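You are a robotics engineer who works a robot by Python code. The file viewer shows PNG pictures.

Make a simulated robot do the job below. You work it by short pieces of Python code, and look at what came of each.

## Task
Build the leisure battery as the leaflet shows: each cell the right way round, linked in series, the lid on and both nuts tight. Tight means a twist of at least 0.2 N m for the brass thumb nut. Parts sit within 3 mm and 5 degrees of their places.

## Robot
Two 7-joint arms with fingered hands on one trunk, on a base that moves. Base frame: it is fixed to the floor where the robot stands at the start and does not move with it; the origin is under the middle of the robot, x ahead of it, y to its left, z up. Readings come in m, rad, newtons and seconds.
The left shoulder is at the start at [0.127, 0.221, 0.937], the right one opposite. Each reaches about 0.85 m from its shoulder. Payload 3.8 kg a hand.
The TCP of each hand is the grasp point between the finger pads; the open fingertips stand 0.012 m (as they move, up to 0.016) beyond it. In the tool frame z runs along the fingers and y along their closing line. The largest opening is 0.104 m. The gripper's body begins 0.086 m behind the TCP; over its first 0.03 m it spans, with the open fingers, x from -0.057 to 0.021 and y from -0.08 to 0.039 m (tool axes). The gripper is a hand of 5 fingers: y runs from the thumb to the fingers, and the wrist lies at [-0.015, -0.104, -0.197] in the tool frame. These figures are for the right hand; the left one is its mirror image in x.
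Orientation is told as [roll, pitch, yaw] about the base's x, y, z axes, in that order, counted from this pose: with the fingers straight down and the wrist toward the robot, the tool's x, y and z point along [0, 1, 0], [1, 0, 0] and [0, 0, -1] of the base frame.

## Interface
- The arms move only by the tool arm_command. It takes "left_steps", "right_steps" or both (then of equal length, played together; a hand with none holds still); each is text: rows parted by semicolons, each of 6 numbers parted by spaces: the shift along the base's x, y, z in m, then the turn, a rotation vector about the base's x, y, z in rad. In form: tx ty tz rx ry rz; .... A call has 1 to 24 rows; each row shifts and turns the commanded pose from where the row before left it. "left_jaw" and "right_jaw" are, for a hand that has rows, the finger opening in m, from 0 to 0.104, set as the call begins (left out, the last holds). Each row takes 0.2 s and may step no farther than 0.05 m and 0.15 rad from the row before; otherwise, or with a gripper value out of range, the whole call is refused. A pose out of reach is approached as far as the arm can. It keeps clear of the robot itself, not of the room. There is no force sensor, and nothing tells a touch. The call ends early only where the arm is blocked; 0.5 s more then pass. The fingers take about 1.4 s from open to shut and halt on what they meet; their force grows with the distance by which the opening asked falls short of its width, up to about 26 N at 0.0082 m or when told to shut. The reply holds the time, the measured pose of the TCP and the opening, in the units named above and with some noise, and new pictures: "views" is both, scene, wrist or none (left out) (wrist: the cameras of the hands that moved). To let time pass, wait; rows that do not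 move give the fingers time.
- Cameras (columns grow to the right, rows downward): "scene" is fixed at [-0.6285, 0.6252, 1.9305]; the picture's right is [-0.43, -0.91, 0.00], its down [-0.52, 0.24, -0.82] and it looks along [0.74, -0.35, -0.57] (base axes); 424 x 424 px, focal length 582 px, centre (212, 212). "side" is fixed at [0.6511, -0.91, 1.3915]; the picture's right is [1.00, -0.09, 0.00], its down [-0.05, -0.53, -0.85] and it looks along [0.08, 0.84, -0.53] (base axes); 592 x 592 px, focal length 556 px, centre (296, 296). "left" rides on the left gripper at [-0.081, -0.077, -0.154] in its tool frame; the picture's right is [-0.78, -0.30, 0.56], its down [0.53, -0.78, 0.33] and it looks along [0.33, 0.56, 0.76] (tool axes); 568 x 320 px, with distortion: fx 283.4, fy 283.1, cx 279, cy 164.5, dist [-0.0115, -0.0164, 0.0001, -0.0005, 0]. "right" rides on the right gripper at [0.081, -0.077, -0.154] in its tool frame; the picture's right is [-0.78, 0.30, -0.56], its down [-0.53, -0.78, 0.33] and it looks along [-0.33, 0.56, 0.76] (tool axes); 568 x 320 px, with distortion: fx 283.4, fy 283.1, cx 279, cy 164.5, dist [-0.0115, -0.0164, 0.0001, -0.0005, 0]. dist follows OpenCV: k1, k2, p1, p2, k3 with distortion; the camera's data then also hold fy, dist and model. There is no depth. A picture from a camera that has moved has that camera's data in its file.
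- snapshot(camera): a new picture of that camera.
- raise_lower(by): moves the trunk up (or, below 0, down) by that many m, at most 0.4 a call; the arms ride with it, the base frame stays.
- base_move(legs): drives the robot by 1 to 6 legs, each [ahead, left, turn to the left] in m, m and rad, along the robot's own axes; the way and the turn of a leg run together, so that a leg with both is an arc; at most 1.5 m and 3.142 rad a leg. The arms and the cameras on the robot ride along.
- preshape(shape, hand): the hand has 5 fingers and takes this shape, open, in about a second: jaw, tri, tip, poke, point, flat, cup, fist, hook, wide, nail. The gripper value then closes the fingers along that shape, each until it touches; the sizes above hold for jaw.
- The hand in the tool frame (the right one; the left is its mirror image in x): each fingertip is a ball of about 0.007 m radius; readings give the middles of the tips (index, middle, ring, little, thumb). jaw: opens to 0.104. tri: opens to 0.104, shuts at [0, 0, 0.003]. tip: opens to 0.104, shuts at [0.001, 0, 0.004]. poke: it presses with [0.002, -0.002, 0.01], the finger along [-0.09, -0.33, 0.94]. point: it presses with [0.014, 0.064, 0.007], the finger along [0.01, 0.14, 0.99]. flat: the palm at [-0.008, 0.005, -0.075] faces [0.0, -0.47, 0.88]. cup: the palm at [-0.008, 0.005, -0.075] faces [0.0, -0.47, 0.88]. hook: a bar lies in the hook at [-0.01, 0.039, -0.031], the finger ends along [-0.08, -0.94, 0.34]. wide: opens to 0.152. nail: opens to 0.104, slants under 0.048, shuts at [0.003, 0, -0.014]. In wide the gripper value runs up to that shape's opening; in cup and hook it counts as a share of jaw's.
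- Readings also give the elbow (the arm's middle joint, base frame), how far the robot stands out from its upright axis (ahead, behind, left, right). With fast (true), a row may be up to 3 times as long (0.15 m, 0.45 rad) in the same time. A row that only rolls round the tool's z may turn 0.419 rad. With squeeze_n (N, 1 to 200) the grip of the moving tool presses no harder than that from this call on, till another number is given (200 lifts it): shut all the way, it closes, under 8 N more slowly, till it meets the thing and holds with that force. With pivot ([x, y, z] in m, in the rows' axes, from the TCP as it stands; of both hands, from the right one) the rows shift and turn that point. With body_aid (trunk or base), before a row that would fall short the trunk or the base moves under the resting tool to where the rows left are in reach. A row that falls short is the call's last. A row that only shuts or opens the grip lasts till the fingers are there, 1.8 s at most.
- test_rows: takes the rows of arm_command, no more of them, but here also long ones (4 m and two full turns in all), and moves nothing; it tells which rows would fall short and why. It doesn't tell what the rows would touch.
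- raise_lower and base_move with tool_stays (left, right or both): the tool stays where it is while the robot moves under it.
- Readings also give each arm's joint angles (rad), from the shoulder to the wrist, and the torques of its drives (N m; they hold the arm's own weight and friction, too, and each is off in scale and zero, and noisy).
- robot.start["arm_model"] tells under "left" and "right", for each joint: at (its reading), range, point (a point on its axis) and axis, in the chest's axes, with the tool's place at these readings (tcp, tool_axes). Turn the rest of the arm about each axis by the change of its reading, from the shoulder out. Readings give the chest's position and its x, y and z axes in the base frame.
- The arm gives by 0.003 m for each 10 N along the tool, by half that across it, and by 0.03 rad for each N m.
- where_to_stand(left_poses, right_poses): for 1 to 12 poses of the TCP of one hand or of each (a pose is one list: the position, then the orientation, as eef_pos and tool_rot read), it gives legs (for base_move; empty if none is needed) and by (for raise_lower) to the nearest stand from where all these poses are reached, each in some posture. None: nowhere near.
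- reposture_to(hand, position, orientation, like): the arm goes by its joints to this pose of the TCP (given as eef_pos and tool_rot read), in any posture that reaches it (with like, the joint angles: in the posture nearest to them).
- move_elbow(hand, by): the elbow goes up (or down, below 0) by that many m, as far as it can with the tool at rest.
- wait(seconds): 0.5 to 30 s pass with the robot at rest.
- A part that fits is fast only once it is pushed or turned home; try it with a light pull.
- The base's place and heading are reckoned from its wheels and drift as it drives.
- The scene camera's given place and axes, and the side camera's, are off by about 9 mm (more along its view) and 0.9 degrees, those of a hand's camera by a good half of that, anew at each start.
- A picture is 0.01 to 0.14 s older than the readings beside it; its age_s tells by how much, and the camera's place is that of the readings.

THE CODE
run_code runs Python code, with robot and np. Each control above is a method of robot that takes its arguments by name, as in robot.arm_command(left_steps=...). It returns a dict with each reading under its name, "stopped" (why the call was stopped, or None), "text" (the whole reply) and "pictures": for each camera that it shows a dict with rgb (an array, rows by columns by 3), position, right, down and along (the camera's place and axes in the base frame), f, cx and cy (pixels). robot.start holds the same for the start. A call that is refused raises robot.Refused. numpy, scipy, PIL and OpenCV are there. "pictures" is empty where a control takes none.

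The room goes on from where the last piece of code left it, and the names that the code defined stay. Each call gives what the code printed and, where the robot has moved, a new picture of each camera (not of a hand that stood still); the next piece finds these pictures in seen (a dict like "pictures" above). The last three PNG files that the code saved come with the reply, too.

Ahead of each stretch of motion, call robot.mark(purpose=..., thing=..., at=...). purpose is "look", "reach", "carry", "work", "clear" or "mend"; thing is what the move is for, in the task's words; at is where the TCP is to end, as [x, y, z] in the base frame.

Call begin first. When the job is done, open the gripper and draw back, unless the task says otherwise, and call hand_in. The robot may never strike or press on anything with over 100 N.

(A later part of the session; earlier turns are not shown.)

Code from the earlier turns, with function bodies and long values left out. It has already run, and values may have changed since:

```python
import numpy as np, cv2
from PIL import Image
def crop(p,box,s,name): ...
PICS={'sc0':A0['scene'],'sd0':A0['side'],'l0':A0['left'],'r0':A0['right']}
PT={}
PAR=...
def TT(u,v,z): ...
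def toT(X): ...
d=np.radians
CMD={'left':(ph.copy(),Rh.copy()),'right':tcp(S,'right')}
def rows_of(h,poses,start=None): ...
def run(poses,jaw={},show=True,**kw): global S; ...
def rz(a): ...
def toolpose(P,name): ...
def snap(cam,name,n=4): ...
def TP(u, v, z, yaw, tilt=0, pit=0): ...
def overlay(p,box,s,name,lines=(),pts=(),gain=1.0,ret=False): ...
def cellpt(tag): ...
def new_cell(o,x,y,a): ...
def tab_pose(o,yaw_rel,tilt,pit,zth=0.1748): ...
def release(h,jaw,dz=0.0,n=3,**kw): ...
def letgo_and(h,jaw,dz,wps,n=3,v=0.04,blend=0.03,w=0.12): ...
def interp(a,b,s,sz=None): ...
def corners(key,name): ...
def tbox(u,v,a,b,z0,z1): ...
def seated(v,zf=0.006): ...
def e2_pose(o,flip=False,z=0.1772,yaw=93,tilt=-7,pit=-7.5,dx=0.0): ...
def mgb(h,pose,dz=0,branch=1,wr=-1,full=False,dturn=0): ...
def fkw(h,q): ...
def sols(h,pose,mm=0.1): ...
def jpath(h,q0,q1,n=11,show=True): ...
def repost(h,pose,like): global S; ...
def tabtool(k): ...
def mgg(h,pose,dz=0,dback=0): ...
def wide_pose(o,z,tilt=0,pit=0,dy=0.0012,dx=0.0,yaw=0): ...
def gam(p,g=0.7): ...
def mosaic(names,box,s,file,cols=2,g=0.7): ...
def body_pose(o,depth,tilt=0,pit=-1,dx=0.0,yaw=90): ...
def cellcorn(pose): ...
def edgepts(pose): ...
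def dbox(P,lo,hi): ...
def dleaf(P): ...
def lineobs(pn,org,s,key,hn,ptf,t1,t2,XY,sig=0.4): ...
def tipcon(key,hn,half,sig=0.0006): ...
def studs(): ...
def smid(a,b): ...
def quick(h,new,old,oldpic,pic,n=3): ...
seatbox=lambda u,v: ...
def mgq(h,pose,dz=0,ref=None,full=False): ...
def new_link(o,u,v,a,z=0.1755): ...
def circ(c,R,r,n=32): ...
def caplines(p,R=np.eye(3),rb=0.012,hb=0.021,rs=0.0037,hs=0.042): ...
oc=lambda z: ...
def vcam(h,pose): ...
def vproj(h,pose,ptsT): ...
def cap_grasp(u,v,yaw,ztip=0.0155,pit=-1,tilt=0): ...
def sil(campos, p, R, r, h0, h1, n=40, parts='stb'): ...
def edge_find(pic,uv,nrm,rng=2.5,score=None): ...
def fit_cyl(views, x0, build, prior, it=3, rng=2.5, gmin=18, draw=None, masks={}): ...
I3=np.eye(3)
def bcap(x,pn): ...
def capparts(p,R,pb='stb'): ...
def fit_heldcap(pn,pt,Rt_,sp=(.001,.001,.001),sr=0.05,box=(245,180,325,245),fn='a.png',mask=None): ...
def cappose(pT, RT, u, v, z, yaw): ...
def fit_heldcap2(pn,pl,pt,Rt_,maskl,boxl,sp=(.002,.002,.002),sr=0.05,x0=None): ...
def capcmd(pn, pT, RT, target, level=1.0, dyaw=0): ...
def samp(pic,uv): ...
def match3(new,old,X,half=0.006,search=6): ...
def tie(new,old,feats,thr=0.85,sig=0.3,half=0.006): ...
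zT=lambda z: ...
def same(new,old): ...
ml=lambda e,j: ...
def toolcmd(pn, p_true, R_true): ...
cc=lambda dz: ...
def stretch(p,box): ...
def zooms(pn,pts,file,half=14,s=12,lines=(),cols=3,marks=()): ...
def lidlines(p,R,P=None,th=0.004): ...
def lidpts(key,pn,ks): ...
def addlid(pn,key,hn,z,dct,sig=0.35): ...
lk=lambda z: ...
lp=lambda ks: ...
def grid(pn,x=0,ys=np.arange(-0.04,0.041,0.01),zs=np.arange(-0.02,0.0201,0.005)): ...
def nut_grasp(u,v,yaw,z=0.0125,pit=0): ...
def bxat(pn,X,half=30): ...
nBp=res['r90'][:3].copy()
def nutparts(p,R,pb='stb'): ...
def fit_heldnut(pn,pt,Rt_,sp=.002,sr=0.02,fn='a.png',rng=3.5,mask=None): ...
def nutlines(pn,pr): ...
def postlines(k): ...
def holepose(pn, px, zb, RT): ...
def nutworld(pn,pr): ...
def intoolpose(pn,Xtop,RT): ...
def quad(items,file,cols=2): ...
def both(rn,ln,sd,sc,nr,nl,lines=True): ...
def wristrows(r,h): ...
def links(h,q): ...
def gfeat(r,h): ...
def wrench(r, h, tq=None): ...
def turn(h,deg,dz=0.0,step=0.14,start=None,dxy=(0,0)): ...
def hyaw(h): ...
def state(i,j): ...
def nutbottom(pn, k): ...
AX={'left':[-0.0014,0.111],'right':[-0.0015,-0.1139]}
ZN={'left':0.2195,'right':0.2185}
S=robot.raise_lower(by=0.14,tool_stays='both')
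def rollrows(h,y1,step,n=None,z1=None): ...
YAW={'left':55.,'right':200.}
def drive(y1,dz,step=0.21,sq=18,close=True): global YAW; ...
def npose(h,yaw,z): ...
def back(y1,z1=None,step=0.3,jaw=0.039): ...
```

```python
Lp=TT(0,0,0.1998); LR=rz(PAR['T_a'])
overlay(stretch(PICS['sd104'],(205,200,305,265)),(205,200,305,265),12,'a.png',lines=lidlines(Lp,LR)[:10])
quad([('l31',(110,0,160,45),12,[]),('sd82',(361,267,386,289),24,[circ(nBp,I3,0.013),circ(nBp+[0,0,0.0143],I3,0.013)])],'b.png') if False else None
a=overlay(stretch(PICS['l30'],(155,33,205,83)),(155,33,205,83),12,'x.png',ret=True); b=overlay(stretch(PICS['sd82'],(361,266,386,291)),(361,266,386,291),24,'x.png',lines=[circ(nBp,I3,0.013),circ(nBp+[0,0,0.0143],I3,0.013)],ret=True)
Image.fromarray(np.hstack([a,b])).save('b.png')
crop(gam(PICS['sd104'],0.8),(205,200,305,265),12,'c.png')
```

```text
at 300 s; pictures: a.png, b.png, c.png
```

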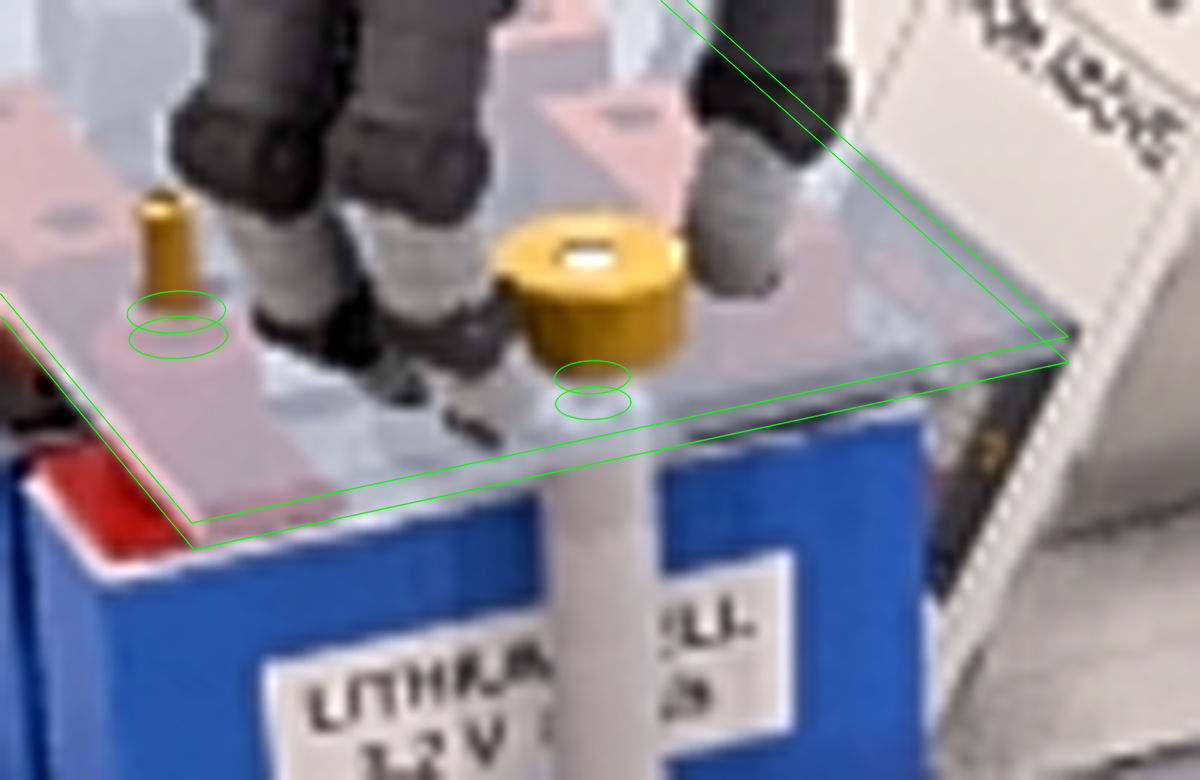

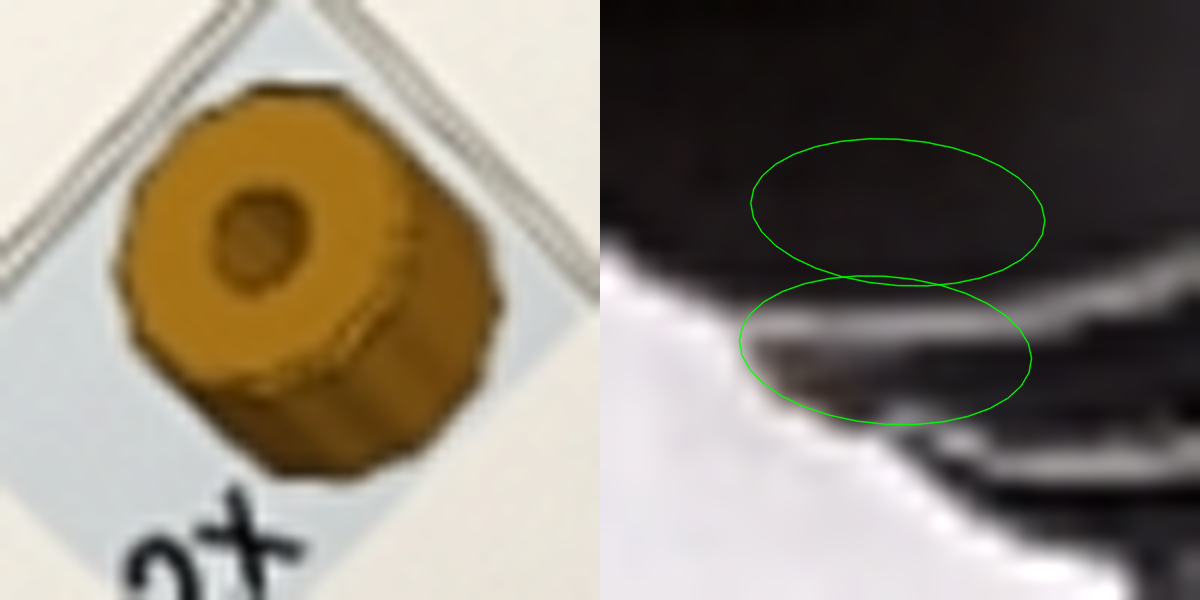

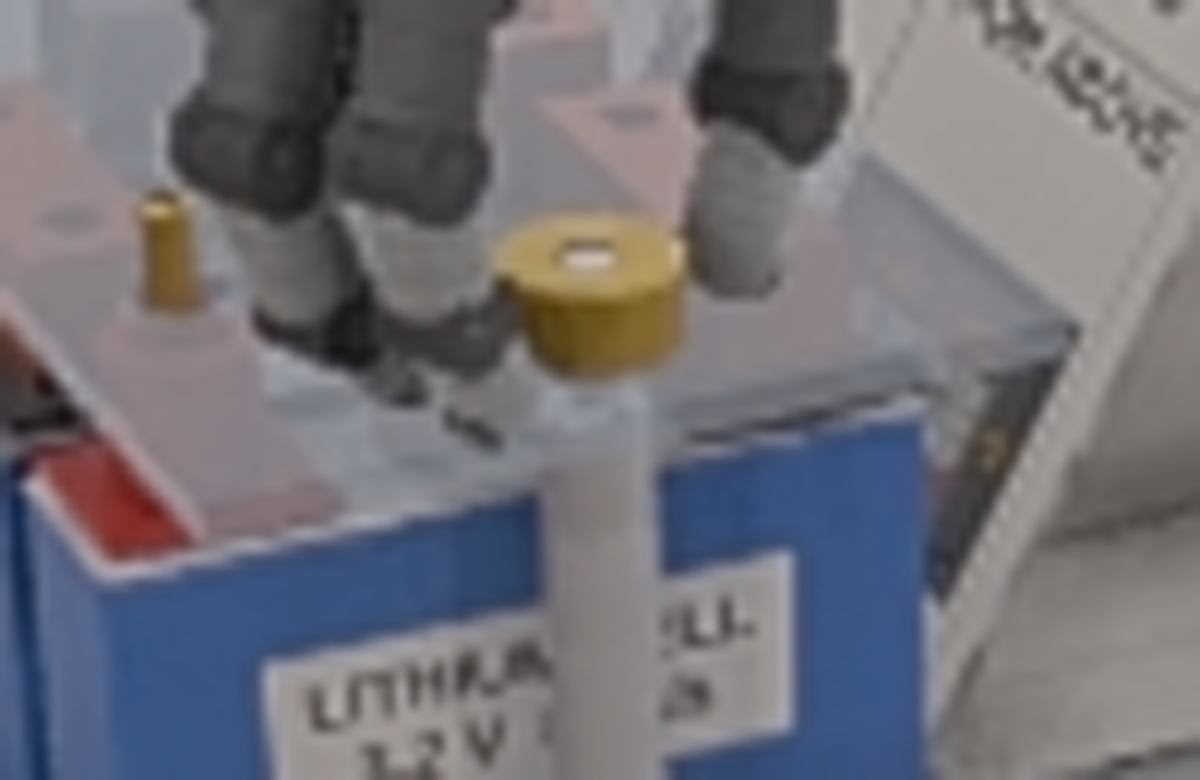

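```python
def npose(h,yaw,z):
    u,v=AX[h]
    if h=='right': t=np.clip((200-yaw)/250,0,1); u+=0.0008*t; v+=0.001*t
    else: t=np.clip((55-yaw)/250,0,1); u+=0.0007; v+=0.0005*t
    return TP(u,v,z,yaw)
back({'left':55,'right':200})
snap('side','sd106',5); snap('right','r106',3); snap('left','l46',3); print(nutbottom('sd106','L'),nutbottom('sd106','R'),wrench(S,'left')[0],wrench(S,'right')[0])
drive({'left':-195,'right':-50},0.0)
state(107,47); print(nutbottom('sd107','L'),nutbottom('sd107','R'))
quad([('l46',(245,190,315,255),9,[]),('r106',(250,185,320,250),9,[]),('l47',(245,190,315,255),9,[]),('r107',(250,185,320,250),9,[])],'b.png')
```

```text
left t 305.9 err mm [ 1.2  3.2 -1.5] rot [0.002 0.003 0.006] w 0.0391 q [1.105, 0.253, -1.538, 1.679, 0.583, -1.925, 2.154] elb [0.3054, 0.2896, 1.2202] tq [20.02, -0.62, 4.97, 3.11, -0.62, -0.42, -0.05]
right t 305.9 err mm [-0.8  2.4  0.5] rot [ 0.002  0.003 -0.003] w 0.0398 q [1.52, 0.639, -1.948, 1.442, 1.939, -1.7, -2.58] elb [0.6167, -0.2655, 1.3265] tq [15.0, -0.15, 8.62, -0.75, 0.59, -0.59, -0.04]
0.2068 0.2071 [-0.76 -0.33  1.26 -0.01 -0.    0.04] [ 0.4   0.03 -0.09  0.02  0.01  0.01]
left t 312.4 err mm [-0.5 -0.6 -1. ] rot [-0.007 -0.008  0.007] w 0.0178 q [1.386, -0.023, -1.803, 0.859, 1.88, -1.84, -2.653] elb [0.3699, 0.2345, 1.2904] tq [27.58, 0.07, 4.21, -0.51, -0.2, -0.33, -0.05]
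right t 312.4 err mm [-1.5 -0.1 -0.4] rot [ 0.005  0.005 -0.002] w 0.0191 q [1.288, 0.867, -1.763, 2.101, 0.733, -1.772, 2.34] elb [0.6042, -0.3352, 1.2889] tq [11.84, -1.56, 9.85, 1.59, -0.59, 0.89, 0.07]
wrench L [ 5.19 -0.01  4.32  0.04 -0.03 -0.03] R [ 1.05  5.76 -2.32  0.02  0.06 -0.02] yaw 165 -50
[[0.0097, 0.0173, 0.0034], [-0.008, 0.0164, 0.0044], [0.0011, -0.0173, 0.0022]] [[-0.0093, 0.0154, 0.0046], [0.0094, 0.0143, 0.0042], [-0.0004, -0.0188, 0.0035]]
TCP R [-0.0029 -0.1119  0.2168] L [-0.0018  0.1113  0.2164]
0.2062 0.2153
at 312 s; pictures: scene, side, a.png, b.png
```

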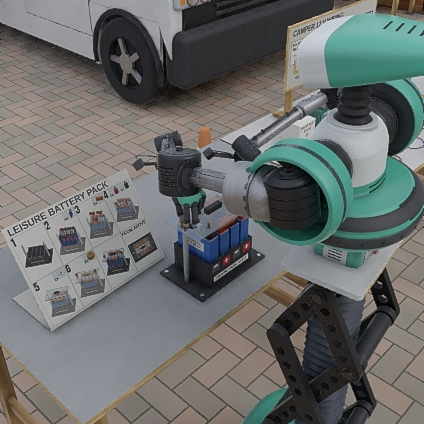

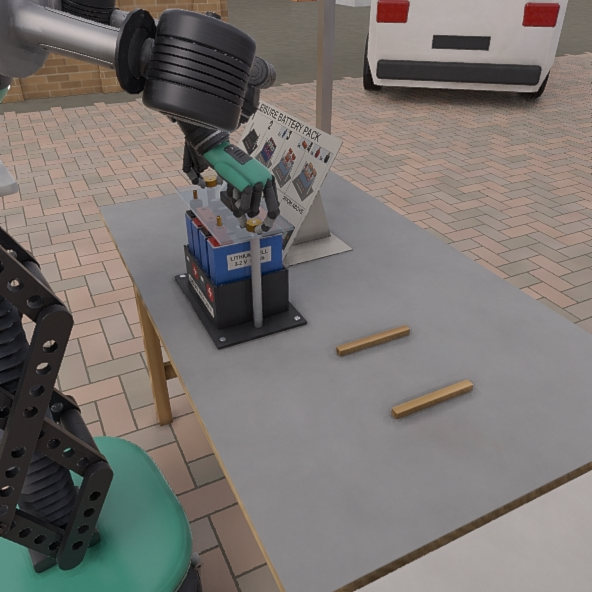

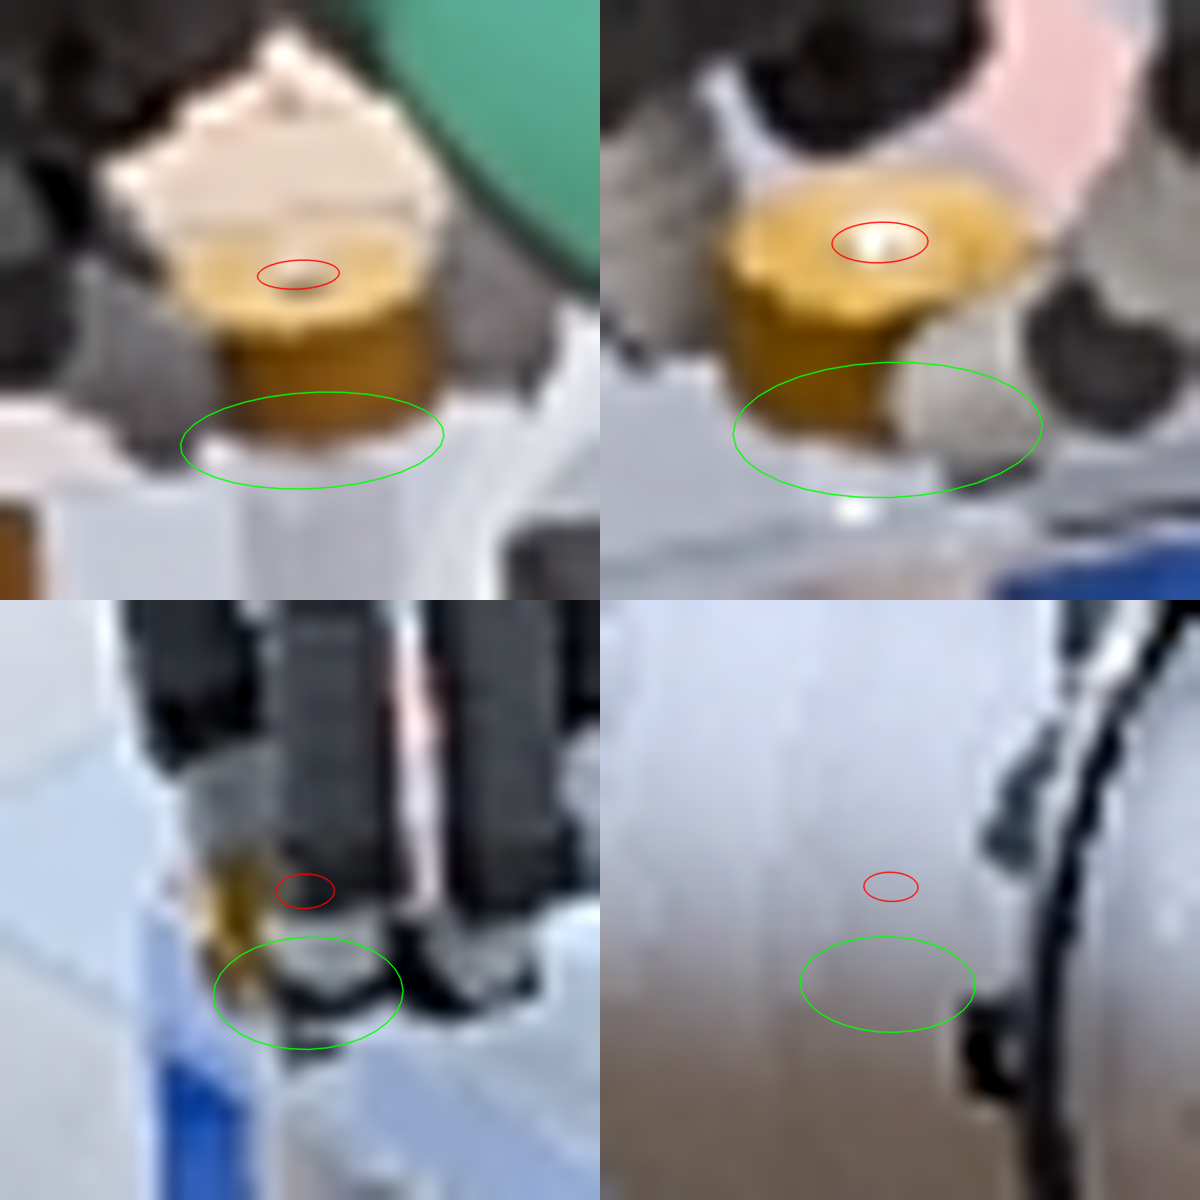

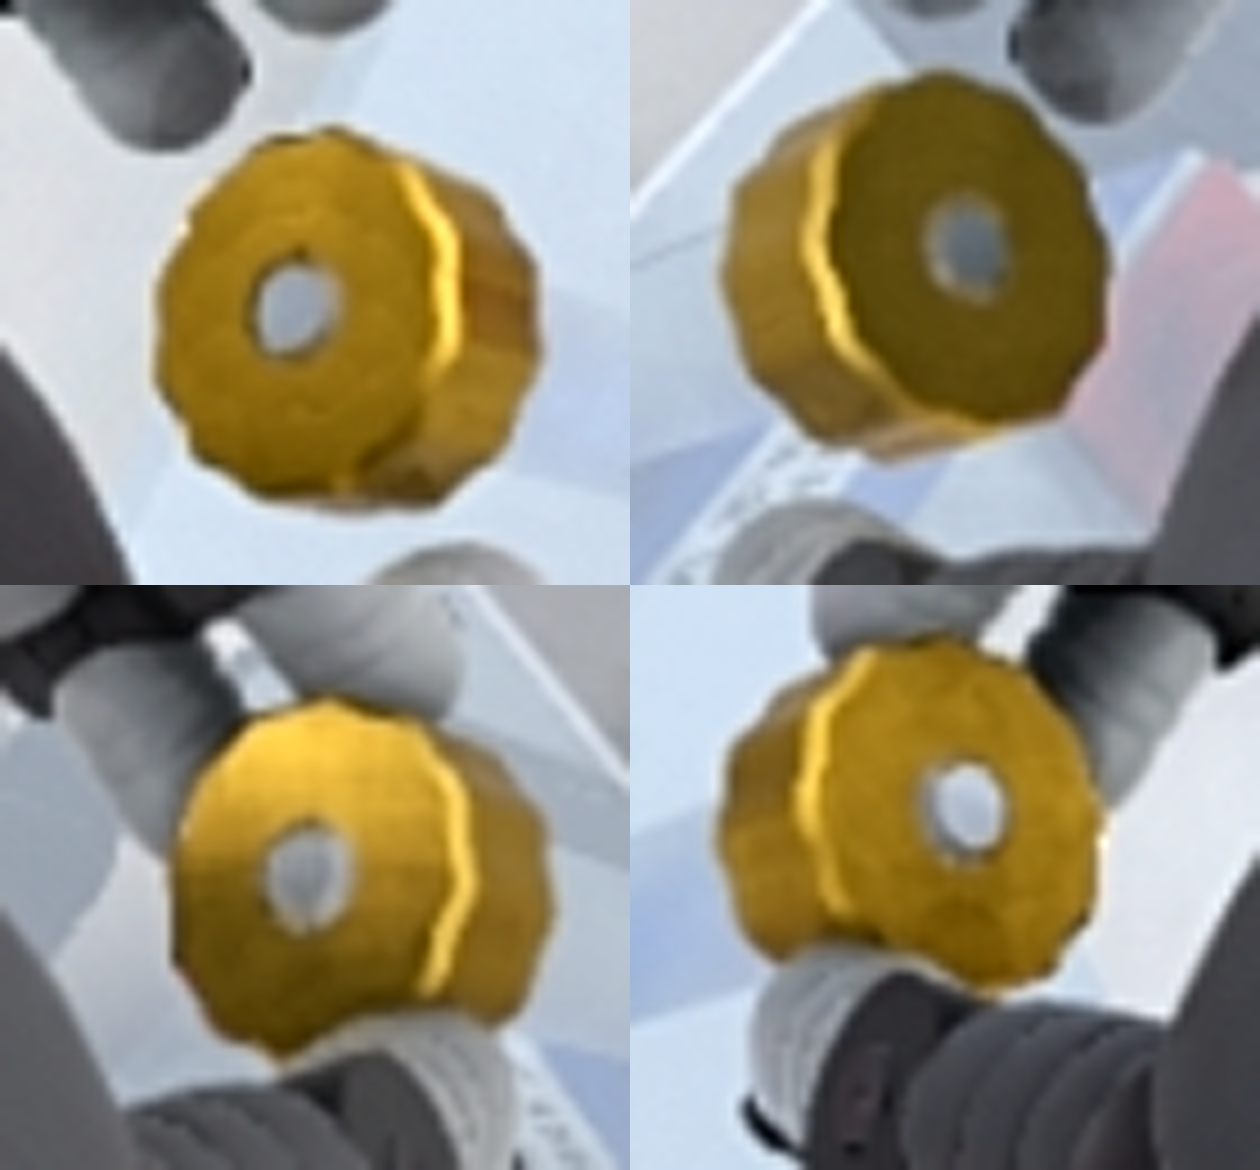

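```python
def cycle(i,j):
    back({'left':55,'right':200})
    snap('side','sd%d'%i,5); snap('right','r%d'%i,3); snap('left','l%d'%j,3); print('bottoms',nutbottom('sd%d'%i,'L'),nutbottom('sd%d'%i,'R'),wrench(S,'left')[0],wrench(S,'right')[0])
    drive({'left':-195,'right':-50},0.0)
    state(i+1,j+1); print('bottoms',nutbottom('sd%d'%(i+1),'L'),nutbottom('sd%d'%(i+1),'R'))
    quad([('l%d'%j,(245,190,315,255),9,[]),('r%d'%i,(250,185,320,250),9,[]),('l%d'%(j+1),(245,190,315,255),9,[]),('r%d'%(i+1),(250,185,320,250),9,[])],'b.png')
cycle(108,48)
```

```text
left t 318.0 err mm [ 0.5  1.1 -0.6] rot [-0.003 -0.     0.007] w 0.0407 q [1.117, 0.255, -1.559, 1.681, 0.599, -1.909, 2.171] elb [0.3061, 0.2906, 1.2261] tq [20.09, -1.0, 4.83, 2.66, -0.57, -0.38, -0.13]
right t 318.0 err mm [-0.8  2.5 -1. ] rot [ 0.004 -0.002  0.004] w 0.0405 q [1.508, 0.639, -1.939, 1.442, 1.925, -1.698, -2.581] elb [0.6196, -0.2665, 1.327] tq [15.49, 0.34, 8.05, -0.57, 0.54, -0.52, 0.0]
bottoms 0.2061 0.2065 [-0.63 -0.26  0.69  0.    0.02 -0.03] [ 0.47 -0.2  -0.68  0.03 -0.   -0.04]
left t 324.6 err mm [ 0.4  0.3 -0.6] rot [-0.005 -0.004  0.012] w 0.018 q [1.396, -0.031, -1.829, 0.84, 1.904, -1.836, -2.663] elb [0.3674, 0.2312, 1.2942] tq [25.5, -1.54, 4.4, -0.39, 0.41, -0.51, -0.11]
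right t 324.6 err mm [-2.5  0.6 -0.9] rot [-0.002  0.     0.001] w 0.0199 q [1.293, 0.866, -1.773, 2.098, 0.731, -1.768, 2.339] elb [0.6031, -0.334, 1.2894] tq [14.14, -1.92, 11.85, 1.15, -1.72, 1.03, 0.21]
wrench L [ 2.2  -1.43  3.55  0.05 -0.01 -0.04] R [4.99 6.69 0.35 0.01 0.03 0.04] yaw 166 -50
[[0.008, 0.0165, 0.0031], [-0.0093, 0.0143, 0.0034], [-0.0003, -0.017, 0.0017]] [[-0.0094, 0.0148, 0.0045], [0.0092, 0.0153, 0.0038], [0.0013, -0.0175, 0.0029]]
TCP R [-0.0022 -0.1122  0.2164] L [0.0001 0.1125 0.217 ]
bottoms 0.2052 0.2049
at 325 s; pictures: scene, side, a.png, b.png
```

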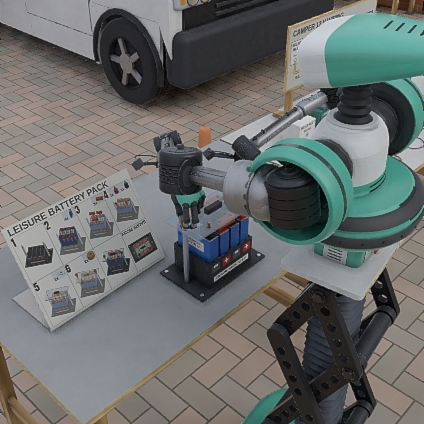

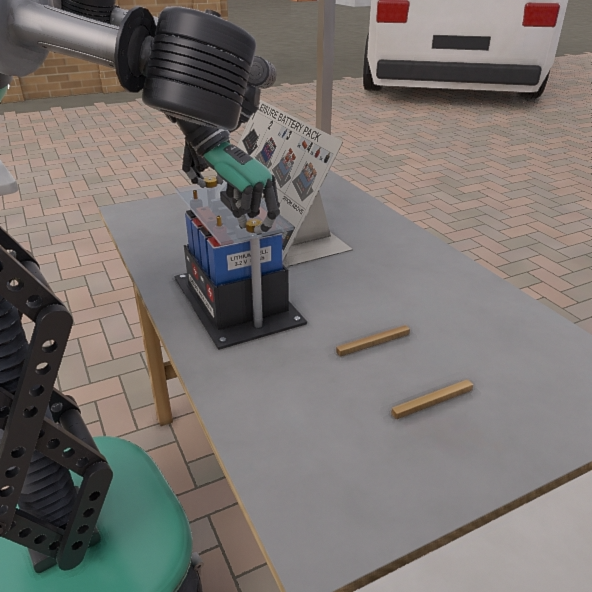

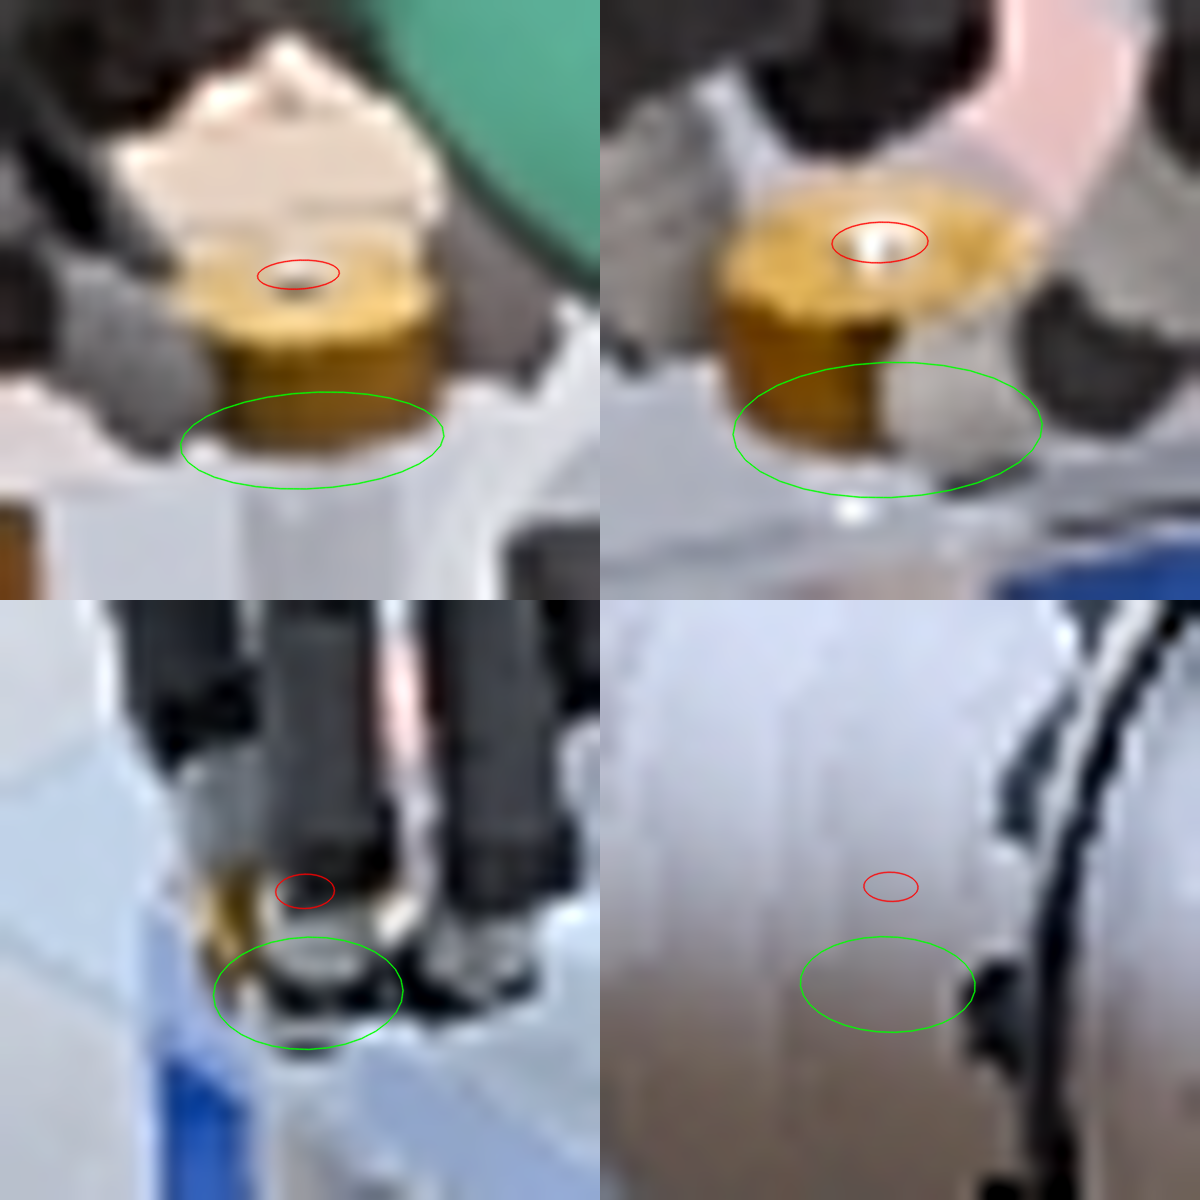

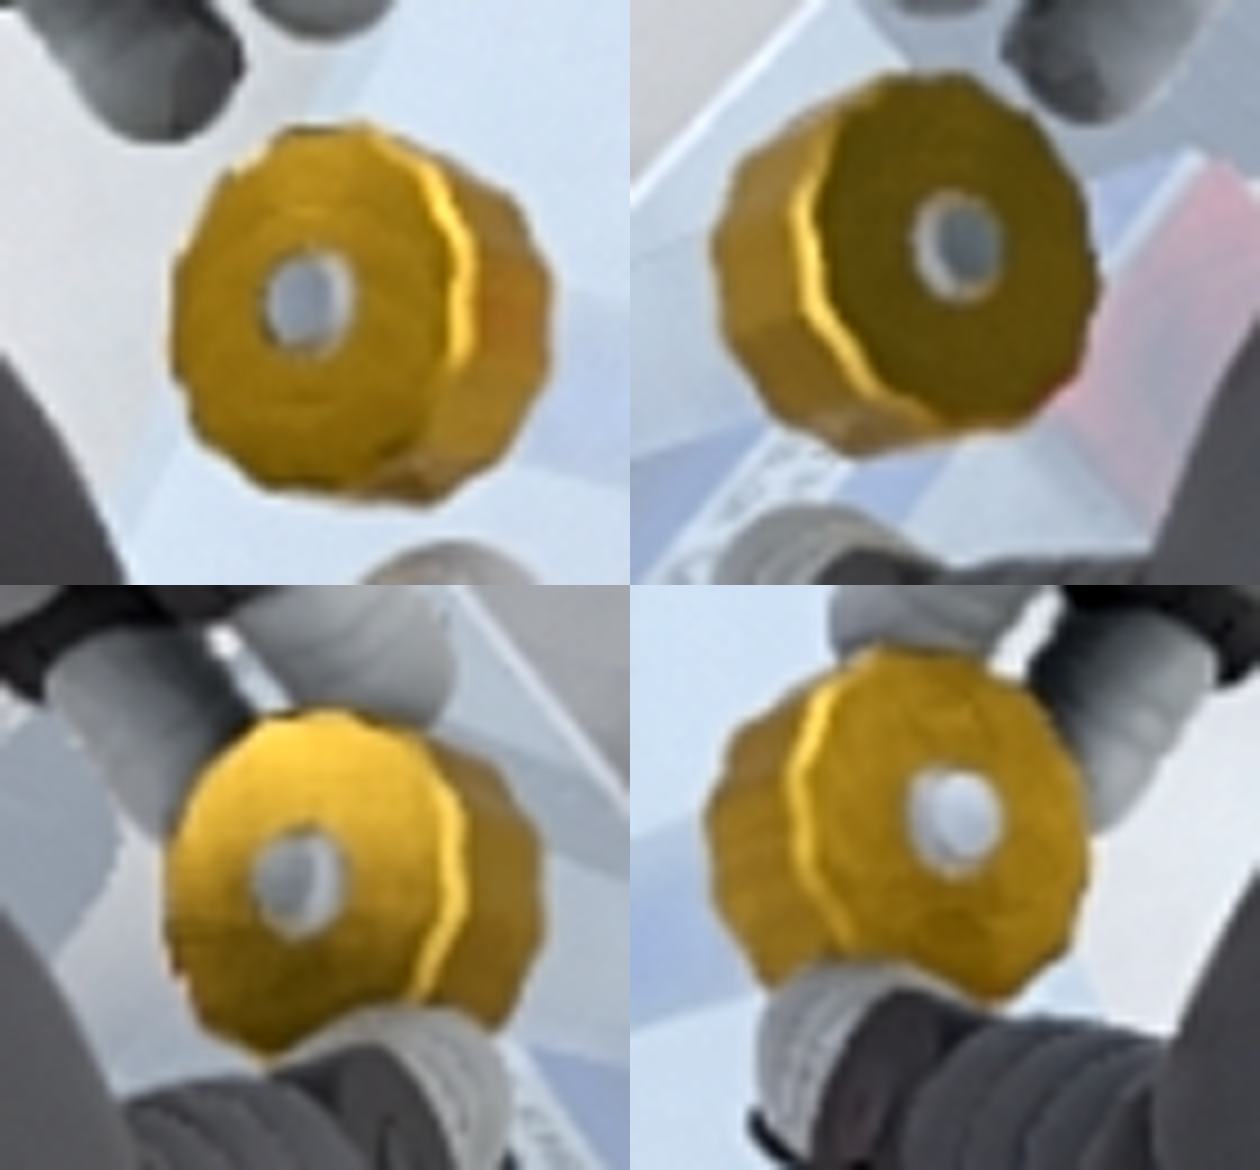

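```python
def npose(h,yaw,z):
    u,v=AX[h]
    if h=='right': t=np.clip((200-yaw)/250,0,1); u+=0.0003*t; v+=0.0003*t
    else: t=np.clip((55-yaw)/250,0,1); u+=0.0004; v+=0.0005*t
    return TP(u,v,z,yaw)
ZN['left']-=0.0; 
cycle(110,50)
```

```text
Traceback (most recent call last):
  File "code226", line 7, in <module>
    cycle(110,50)
    ~~~~~^^^^^^^^
  File "code225", line 2, in cycle
    back({'left':55,'right':200})
    ~~~~^^^^^^^^^^^^^^^^^^^^^^^^^
  File "code221", line 11, in back
    t=robot.test_rows(**{k+'_steps':'; '.join(rows_of(k,Pt[k]))})['text']; assert t.startswith('every row'),t
                                                                                  ~~~~~~~~~~~~^^^^^^^^^^^^^
AssertionError: left hand would fall short: row 17 (row 17: the arm would meet the other arm; short by 0.0 m and 0.052 rad; the last pose is in reach with the trunk moved by -0.05 m; with body_aid the robot looks for a place from which the rows are in reach)
left fingertips at the last pose, as now bent (base frame): [[0.578, 0.161, 0.994], [0.561, 0.166, 0.994], [0.541, 0.15, 1.064], [0.529, 0.151, 1.068], [0.561, 0.131, 0.995]]
at 325 s; pictures: scene, side
```

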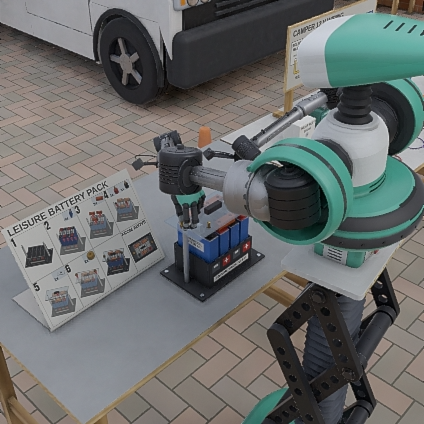

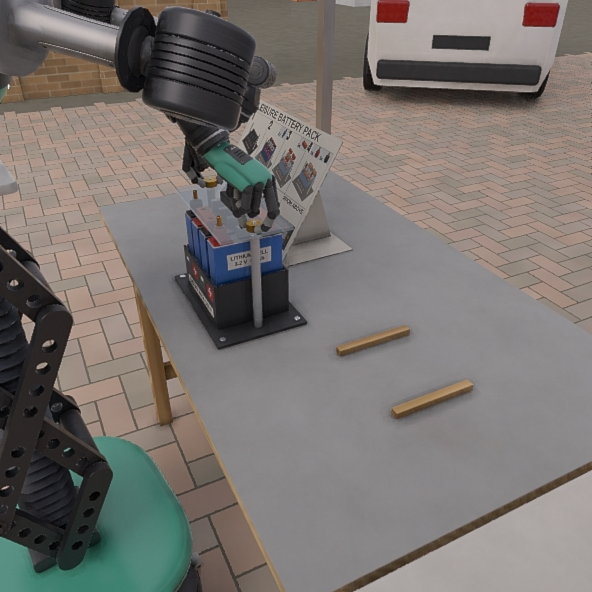

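```python
def check(Pt):
    t=robot.test_rows(**{k+'_steps':'; '.join(rows_of(k,Pt[k])) for k in Pt})['text']; assert t.startswith('every row'),t
def back(y1,z1=None,step=0.3,jaw=0.039):
    n=max(int(np.ceil(abs(d(y1[k]-YAW[k]))/step+1.3)) for k in y1)
    z1={k:ZN[k] for k in y1} if z1 is None else z1
    Pt={k:[CMD[k]]+rollrows(k,y1[k],step,n=n,z1=z1[k]) for k in y1}; check(Pt)
    robot.mark(purpose='work',thing='brass thumb nut%s: open and turn the hand back for the next stroke'%('s' if len(y1)>1 else ''),at=list(map(float,list(Pt.values())[-1][-1][0])))
    ok=run(Pt,{k:jaw for k in y1}); assert ok
    for k in y1: YAW[k]=float(y1[k]); ZN[k]=z1[k]
def drive(y1,dz,step=0.21,sq=18,close=True):
    n=max(int(np.ceil(abs(d(y1[k]-YAW[k]))/step+1.3)) for k in y1)
    Pt={k:([CMD[k]] if close else [])+rollrows(k,y1[k],step,n=n,z1=ZN[k]+dz) for k in y1}; check(Pt)
    robot.mark(purpose='work',thing='brass thumb nut%s: screw down clockwise'%('s' if len(y1)>1 else ''),at=list(map(float,list(Pt.values())[-1][-1][0])))
    ok=run(Pt,{k:0.0 for k in y1} if close else {},squeeze_n=sq); assert ok
    for k in y1: YAW[k]=float(y1[k]); ZN[k]+=dz
cycle(110,50)
```

```text
left t 329.7 err mm [0.1 0.5 0.1] rot [-0.001 -0.003  0.009] w 0.0396 q [1.103, 0.251, -1.539, 1.684, 0.581, -1.925, 2.164] elb [0.3037, 0.29, 1.2229] tq [20.41, -1.4, 4.49, 2.37, -0.53, -0.53, -0.1]
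right t 329.7 err mm [-1.   3.8 -0.6] rot [0.005 0.005 0.005] w 0.0408 q [1.536, 0.632, -1.974, 1.442, 1.953, -1.686, -2.592] elb [0.6196, -0.2612, 1.3297] tq [14.85, -0.66, 8.19, -0.88, 0.64, -0.61, -0.03]
bottoms 0.2053 0.2054 [-0.94  0.09  0.72  0.03  0.03  0.04] [-0.03  0.04 -0.52 -0.    0.01  0.01]
left t 335.5 err mm [-0.2  0.4 -0.1] rot [-0.004 -0.002  0.012] w 0.0174 q [1.372, -0.031, -1.785, 0.838, 1.857, -1.852, -2.655] elb [0.3666, 0.2326, 1.2876] tq [25.01, -2.0, 4.03, 0.43, 0.88, -0.64, -0.19]
right t 335.5 err mm [-2.5  0.6 -0.4] rot [-0.009 -0.001  0.004] w 0.0175 q [1.297, 0.862, -1.78, 2.1, 0.73, -1.773, 2.339] elb [0.6031, -0.3345, 1.2897] tq [12.88, -1.9, 11.57, 0.85, -2.17, 1.71, 0.36]
wrench L [ 0.14 -2.28  3.32 -0.    0.01 -0.06] R [ 8.47  8.2  -4.23  0.02 -0.04  0.03] yaw 166 -50
[[0.0082, 0.0168, 0.0042], [-0.0094, 0.0132, 0.0023], [0.001, -0.017, 0.0036]] [[-0.0097, 0.0164, 0.0042], [0.0089, 0.0158, 0.0043], [0.0003, -0.018, 0.0034]]
TCP R [-0.0032 -0.1125  0.2172] L [-0.0011  0.1118  0.2172]
bottoms 0.2045 0.2048
at 335 s; pictures: scene, side, a.png, b.png
```

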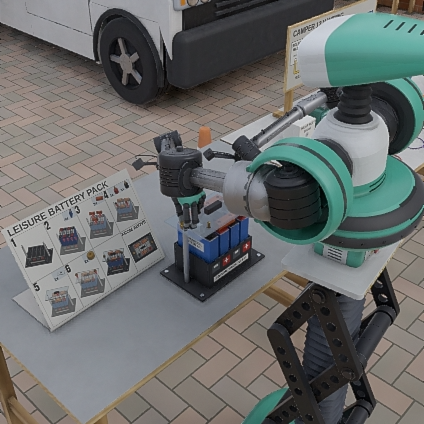

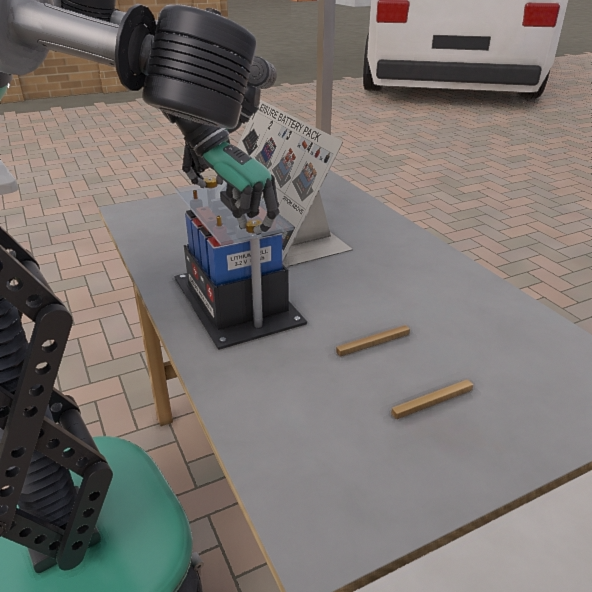

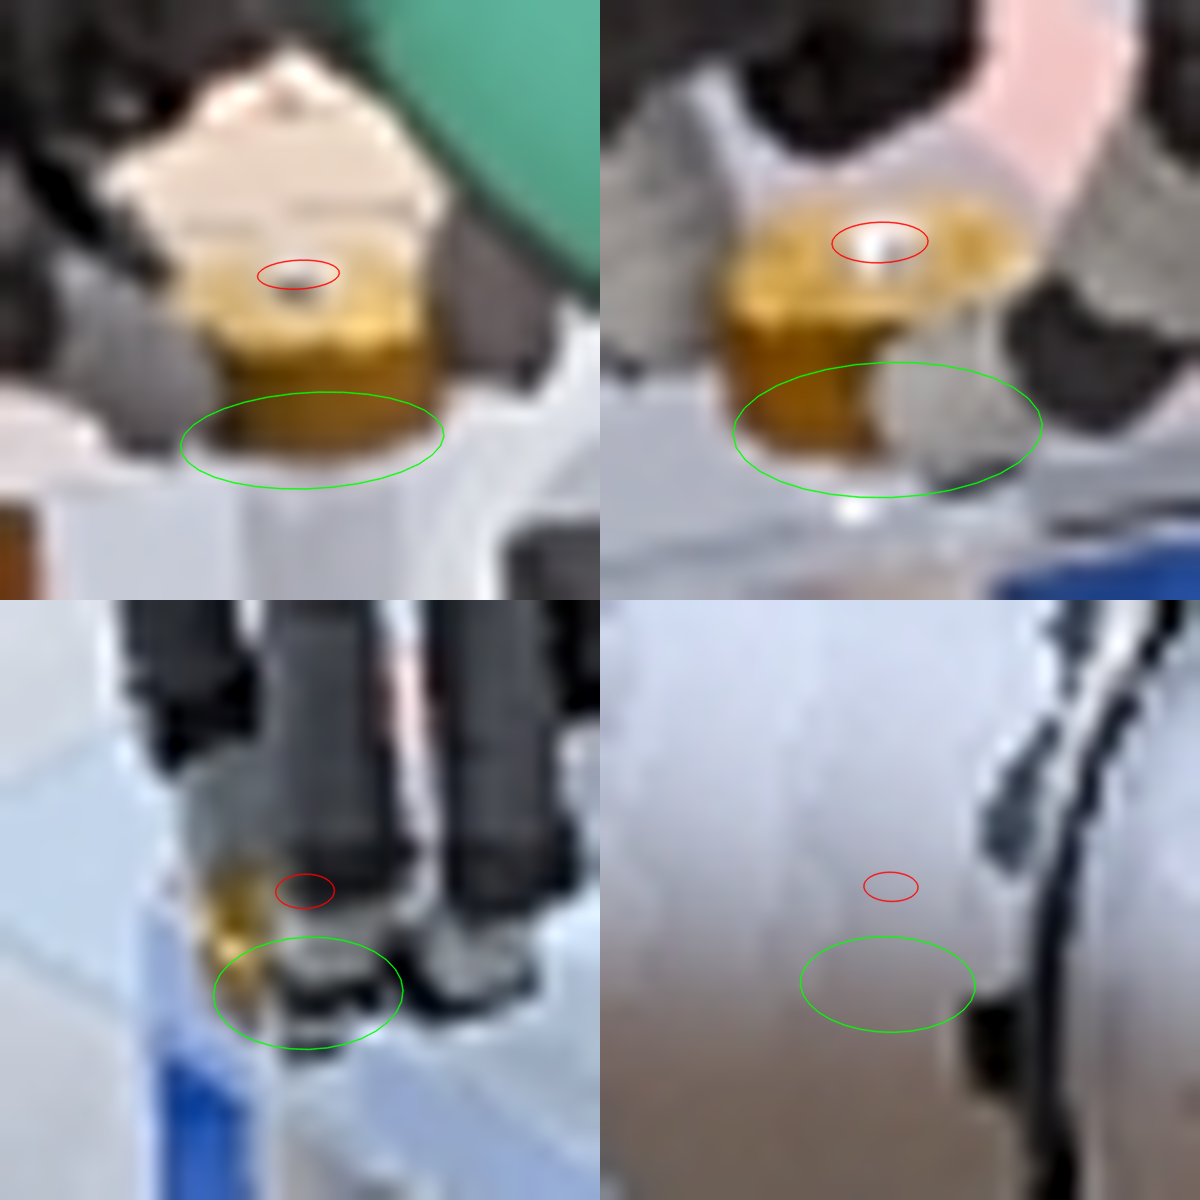

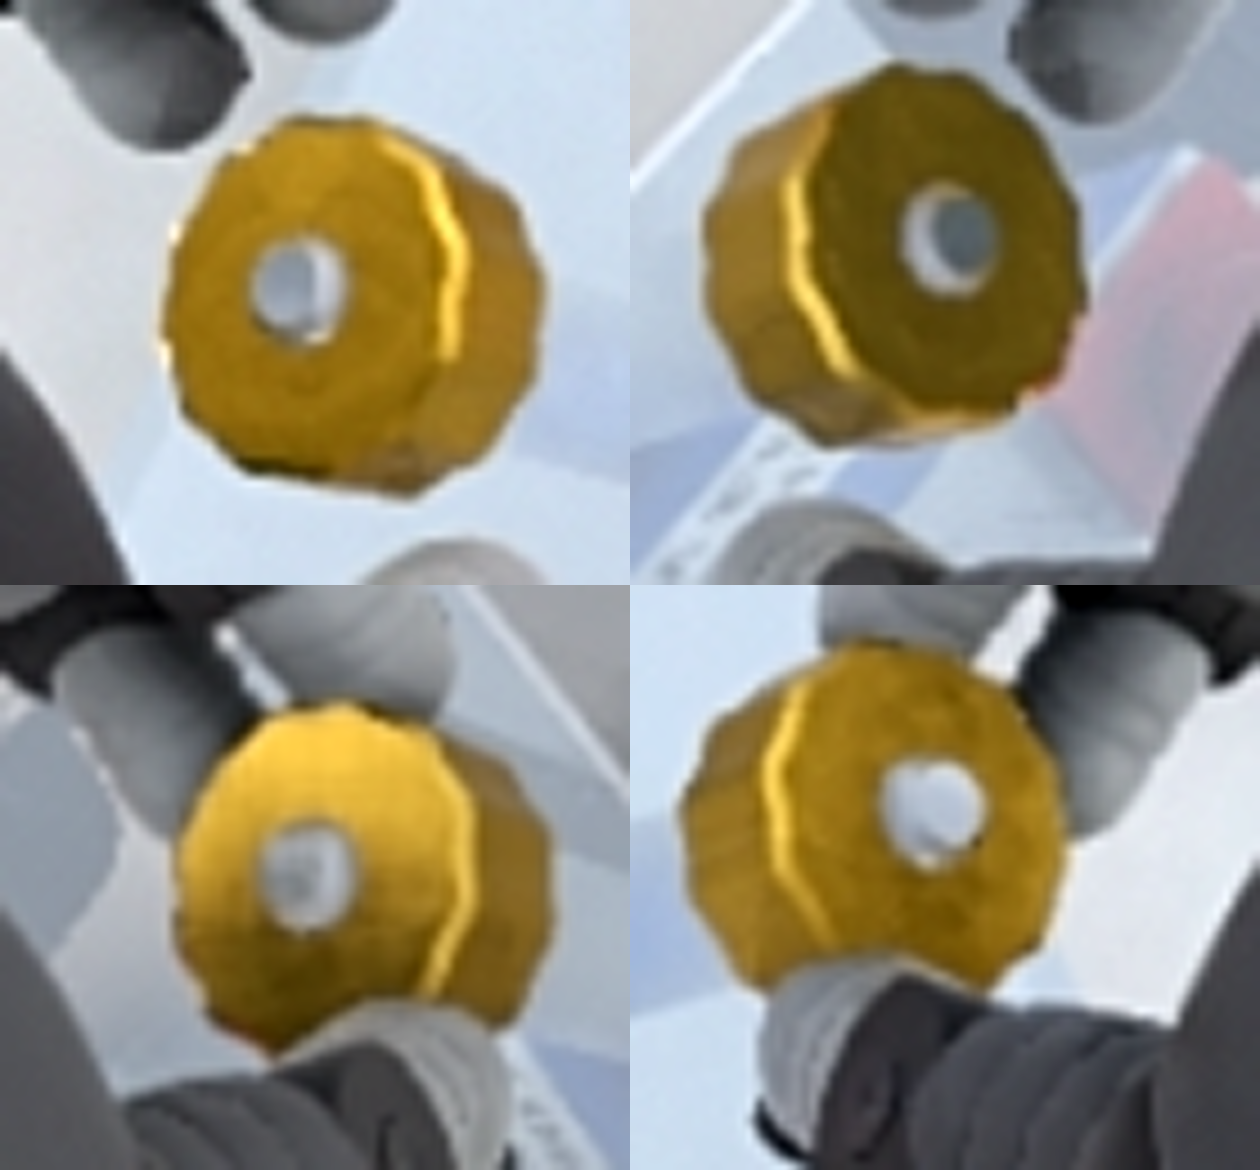

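```python
back({'left':55,'right':200})
snap('side','sd112',5); snap('right','r112',3); snap('left','l52',3)
print('bottoms',nutbottom('sd112','L'),nutbottom('sd112','R'),wrench(S,'left')[0],wrench(S,'right')[0])
def ring(k,z): return [(circ(PT['p'+k]+[0,0,z-0.219],I3,0.013),(0,255,0))]
quad([('sd112',(195,165,225,195),20,[]),('sd112',(240,210,270,240),20,[]),('l52',(245,190,315,255),9,[]),('r112',(250,185,320,250),9,[])],'a.png')
```

```text
left t 341.0 err mm [-1.3  1.4 -1. ] rot [-0.002  0.     0.011] w 0.039 q [1.07, 0.25, -1.504, 1.682, 0.548, -1.944, 2.138] elb [0.3012, 0.2875, 1.2112] tq [19.74, -1.8, 4.66, 2.8, -0.62, -0.5, -0.09]
right t 341.0 err mm [-0.1  5.4 -0.8] rot [0.005 0.002 0.01 ] w 0.0405 q [1.527, 0.63, -1.962, 1.44, 1.944, -1.691, -2.588] elb [0.6177, -0.2618, 1.3289] tq [14.44, -0.42, 8.58, -0.88, 0.69, -0.58, -0.04]
bottoms 0.2044 0.205 [-0.92 -0.16  1.29  0.04  0.    0.03] [-0.05  0.22 -0.45  0.02  0.02 -0.  ]
Traceback (most recent call last):
  File "code229", line 5, in <module>
    quad([('sd112',(195,165,225,195),20,[]),('sd112',(240,210,270,240),20,[]),('l52',(245,190,315,255),9,[]),('r112',(250,185,320,250),9,[])],'a.png')
    ~~~~^^^^^^^^^^^^^^^^^^^^^^^^^^^^^^^^^^^^^^^^^^^^^^^^^^^^^^^^^^^^^^^^^^^^^^^^^^^^^^^^^^^^^^^^^^^^^^^^^^^^^^^^^^^^^^^^^^^^^^^^^^^^^^^^^^^^^^^^^^^^^^
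  File "code207", line 11, in quad
    Image.fromarray(np.vstack([np.hstack(ims[i:i+cols]) for i in range(0,len(ims),cols)])).save(file)
                    ~~~~~~~~~^^^^^^^^^^^^^^^^^^^^^^^^^^^^^^^^^^^^^^^^^^^^^^^^^^^^^^^^^^^^
ValueError: all the input array dimensions except for the concatenation axis must match exactly, but along dimension 1, the array at index 0 has size 1200 and the array at index 1 has size 1260
at 341 s; pictures: scene, right, left, side
```

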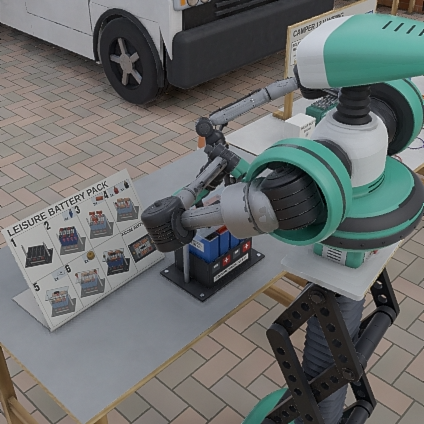

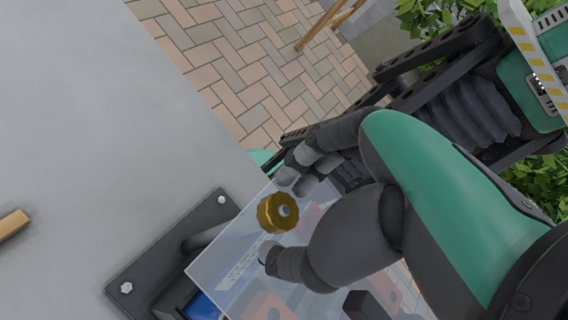

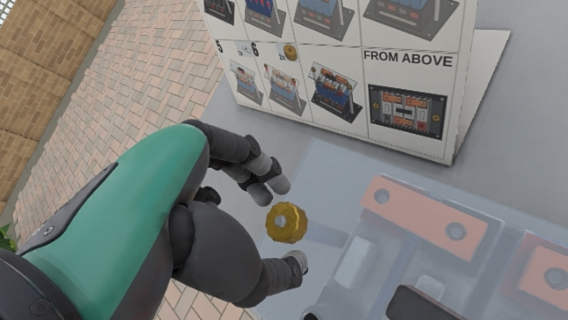

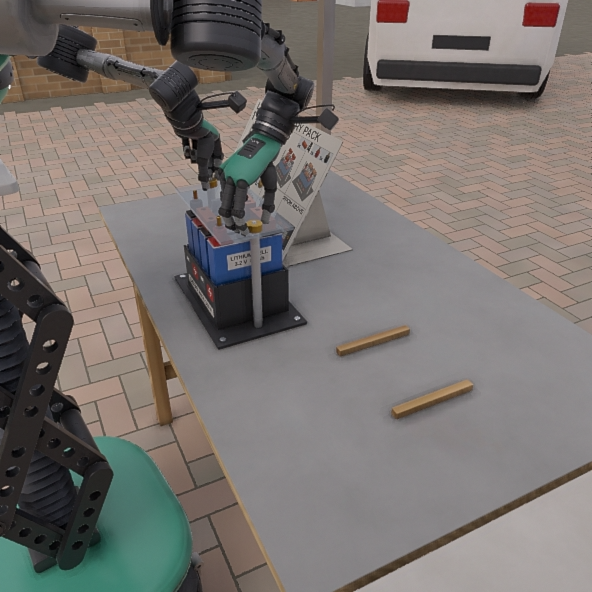

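```python
print('TCP R',toT(toolpose(PAR,'r112')[0]),'L',toT(toolpose(PAR,'l52')[0]))
print(toT(CMD['right'][0]),toT(CMD['left'][0]))
quad([('sd112',(195,165,225,195),21,[]),('sd112',(240,210,270,240),21,[]),('l52',(245,190,315,260),9,[]),('r112',(250,185,320,255),9,[])],'a.png')
```

```text
TCP R [-0.0006 -0.1094  0.2172] L [-0.0019  0.1119  0.2184]
[-0.0026 -0.111   0.2172] [-0.0023  0.1139  0.2182]
at 341 s; pictures: a.png
```

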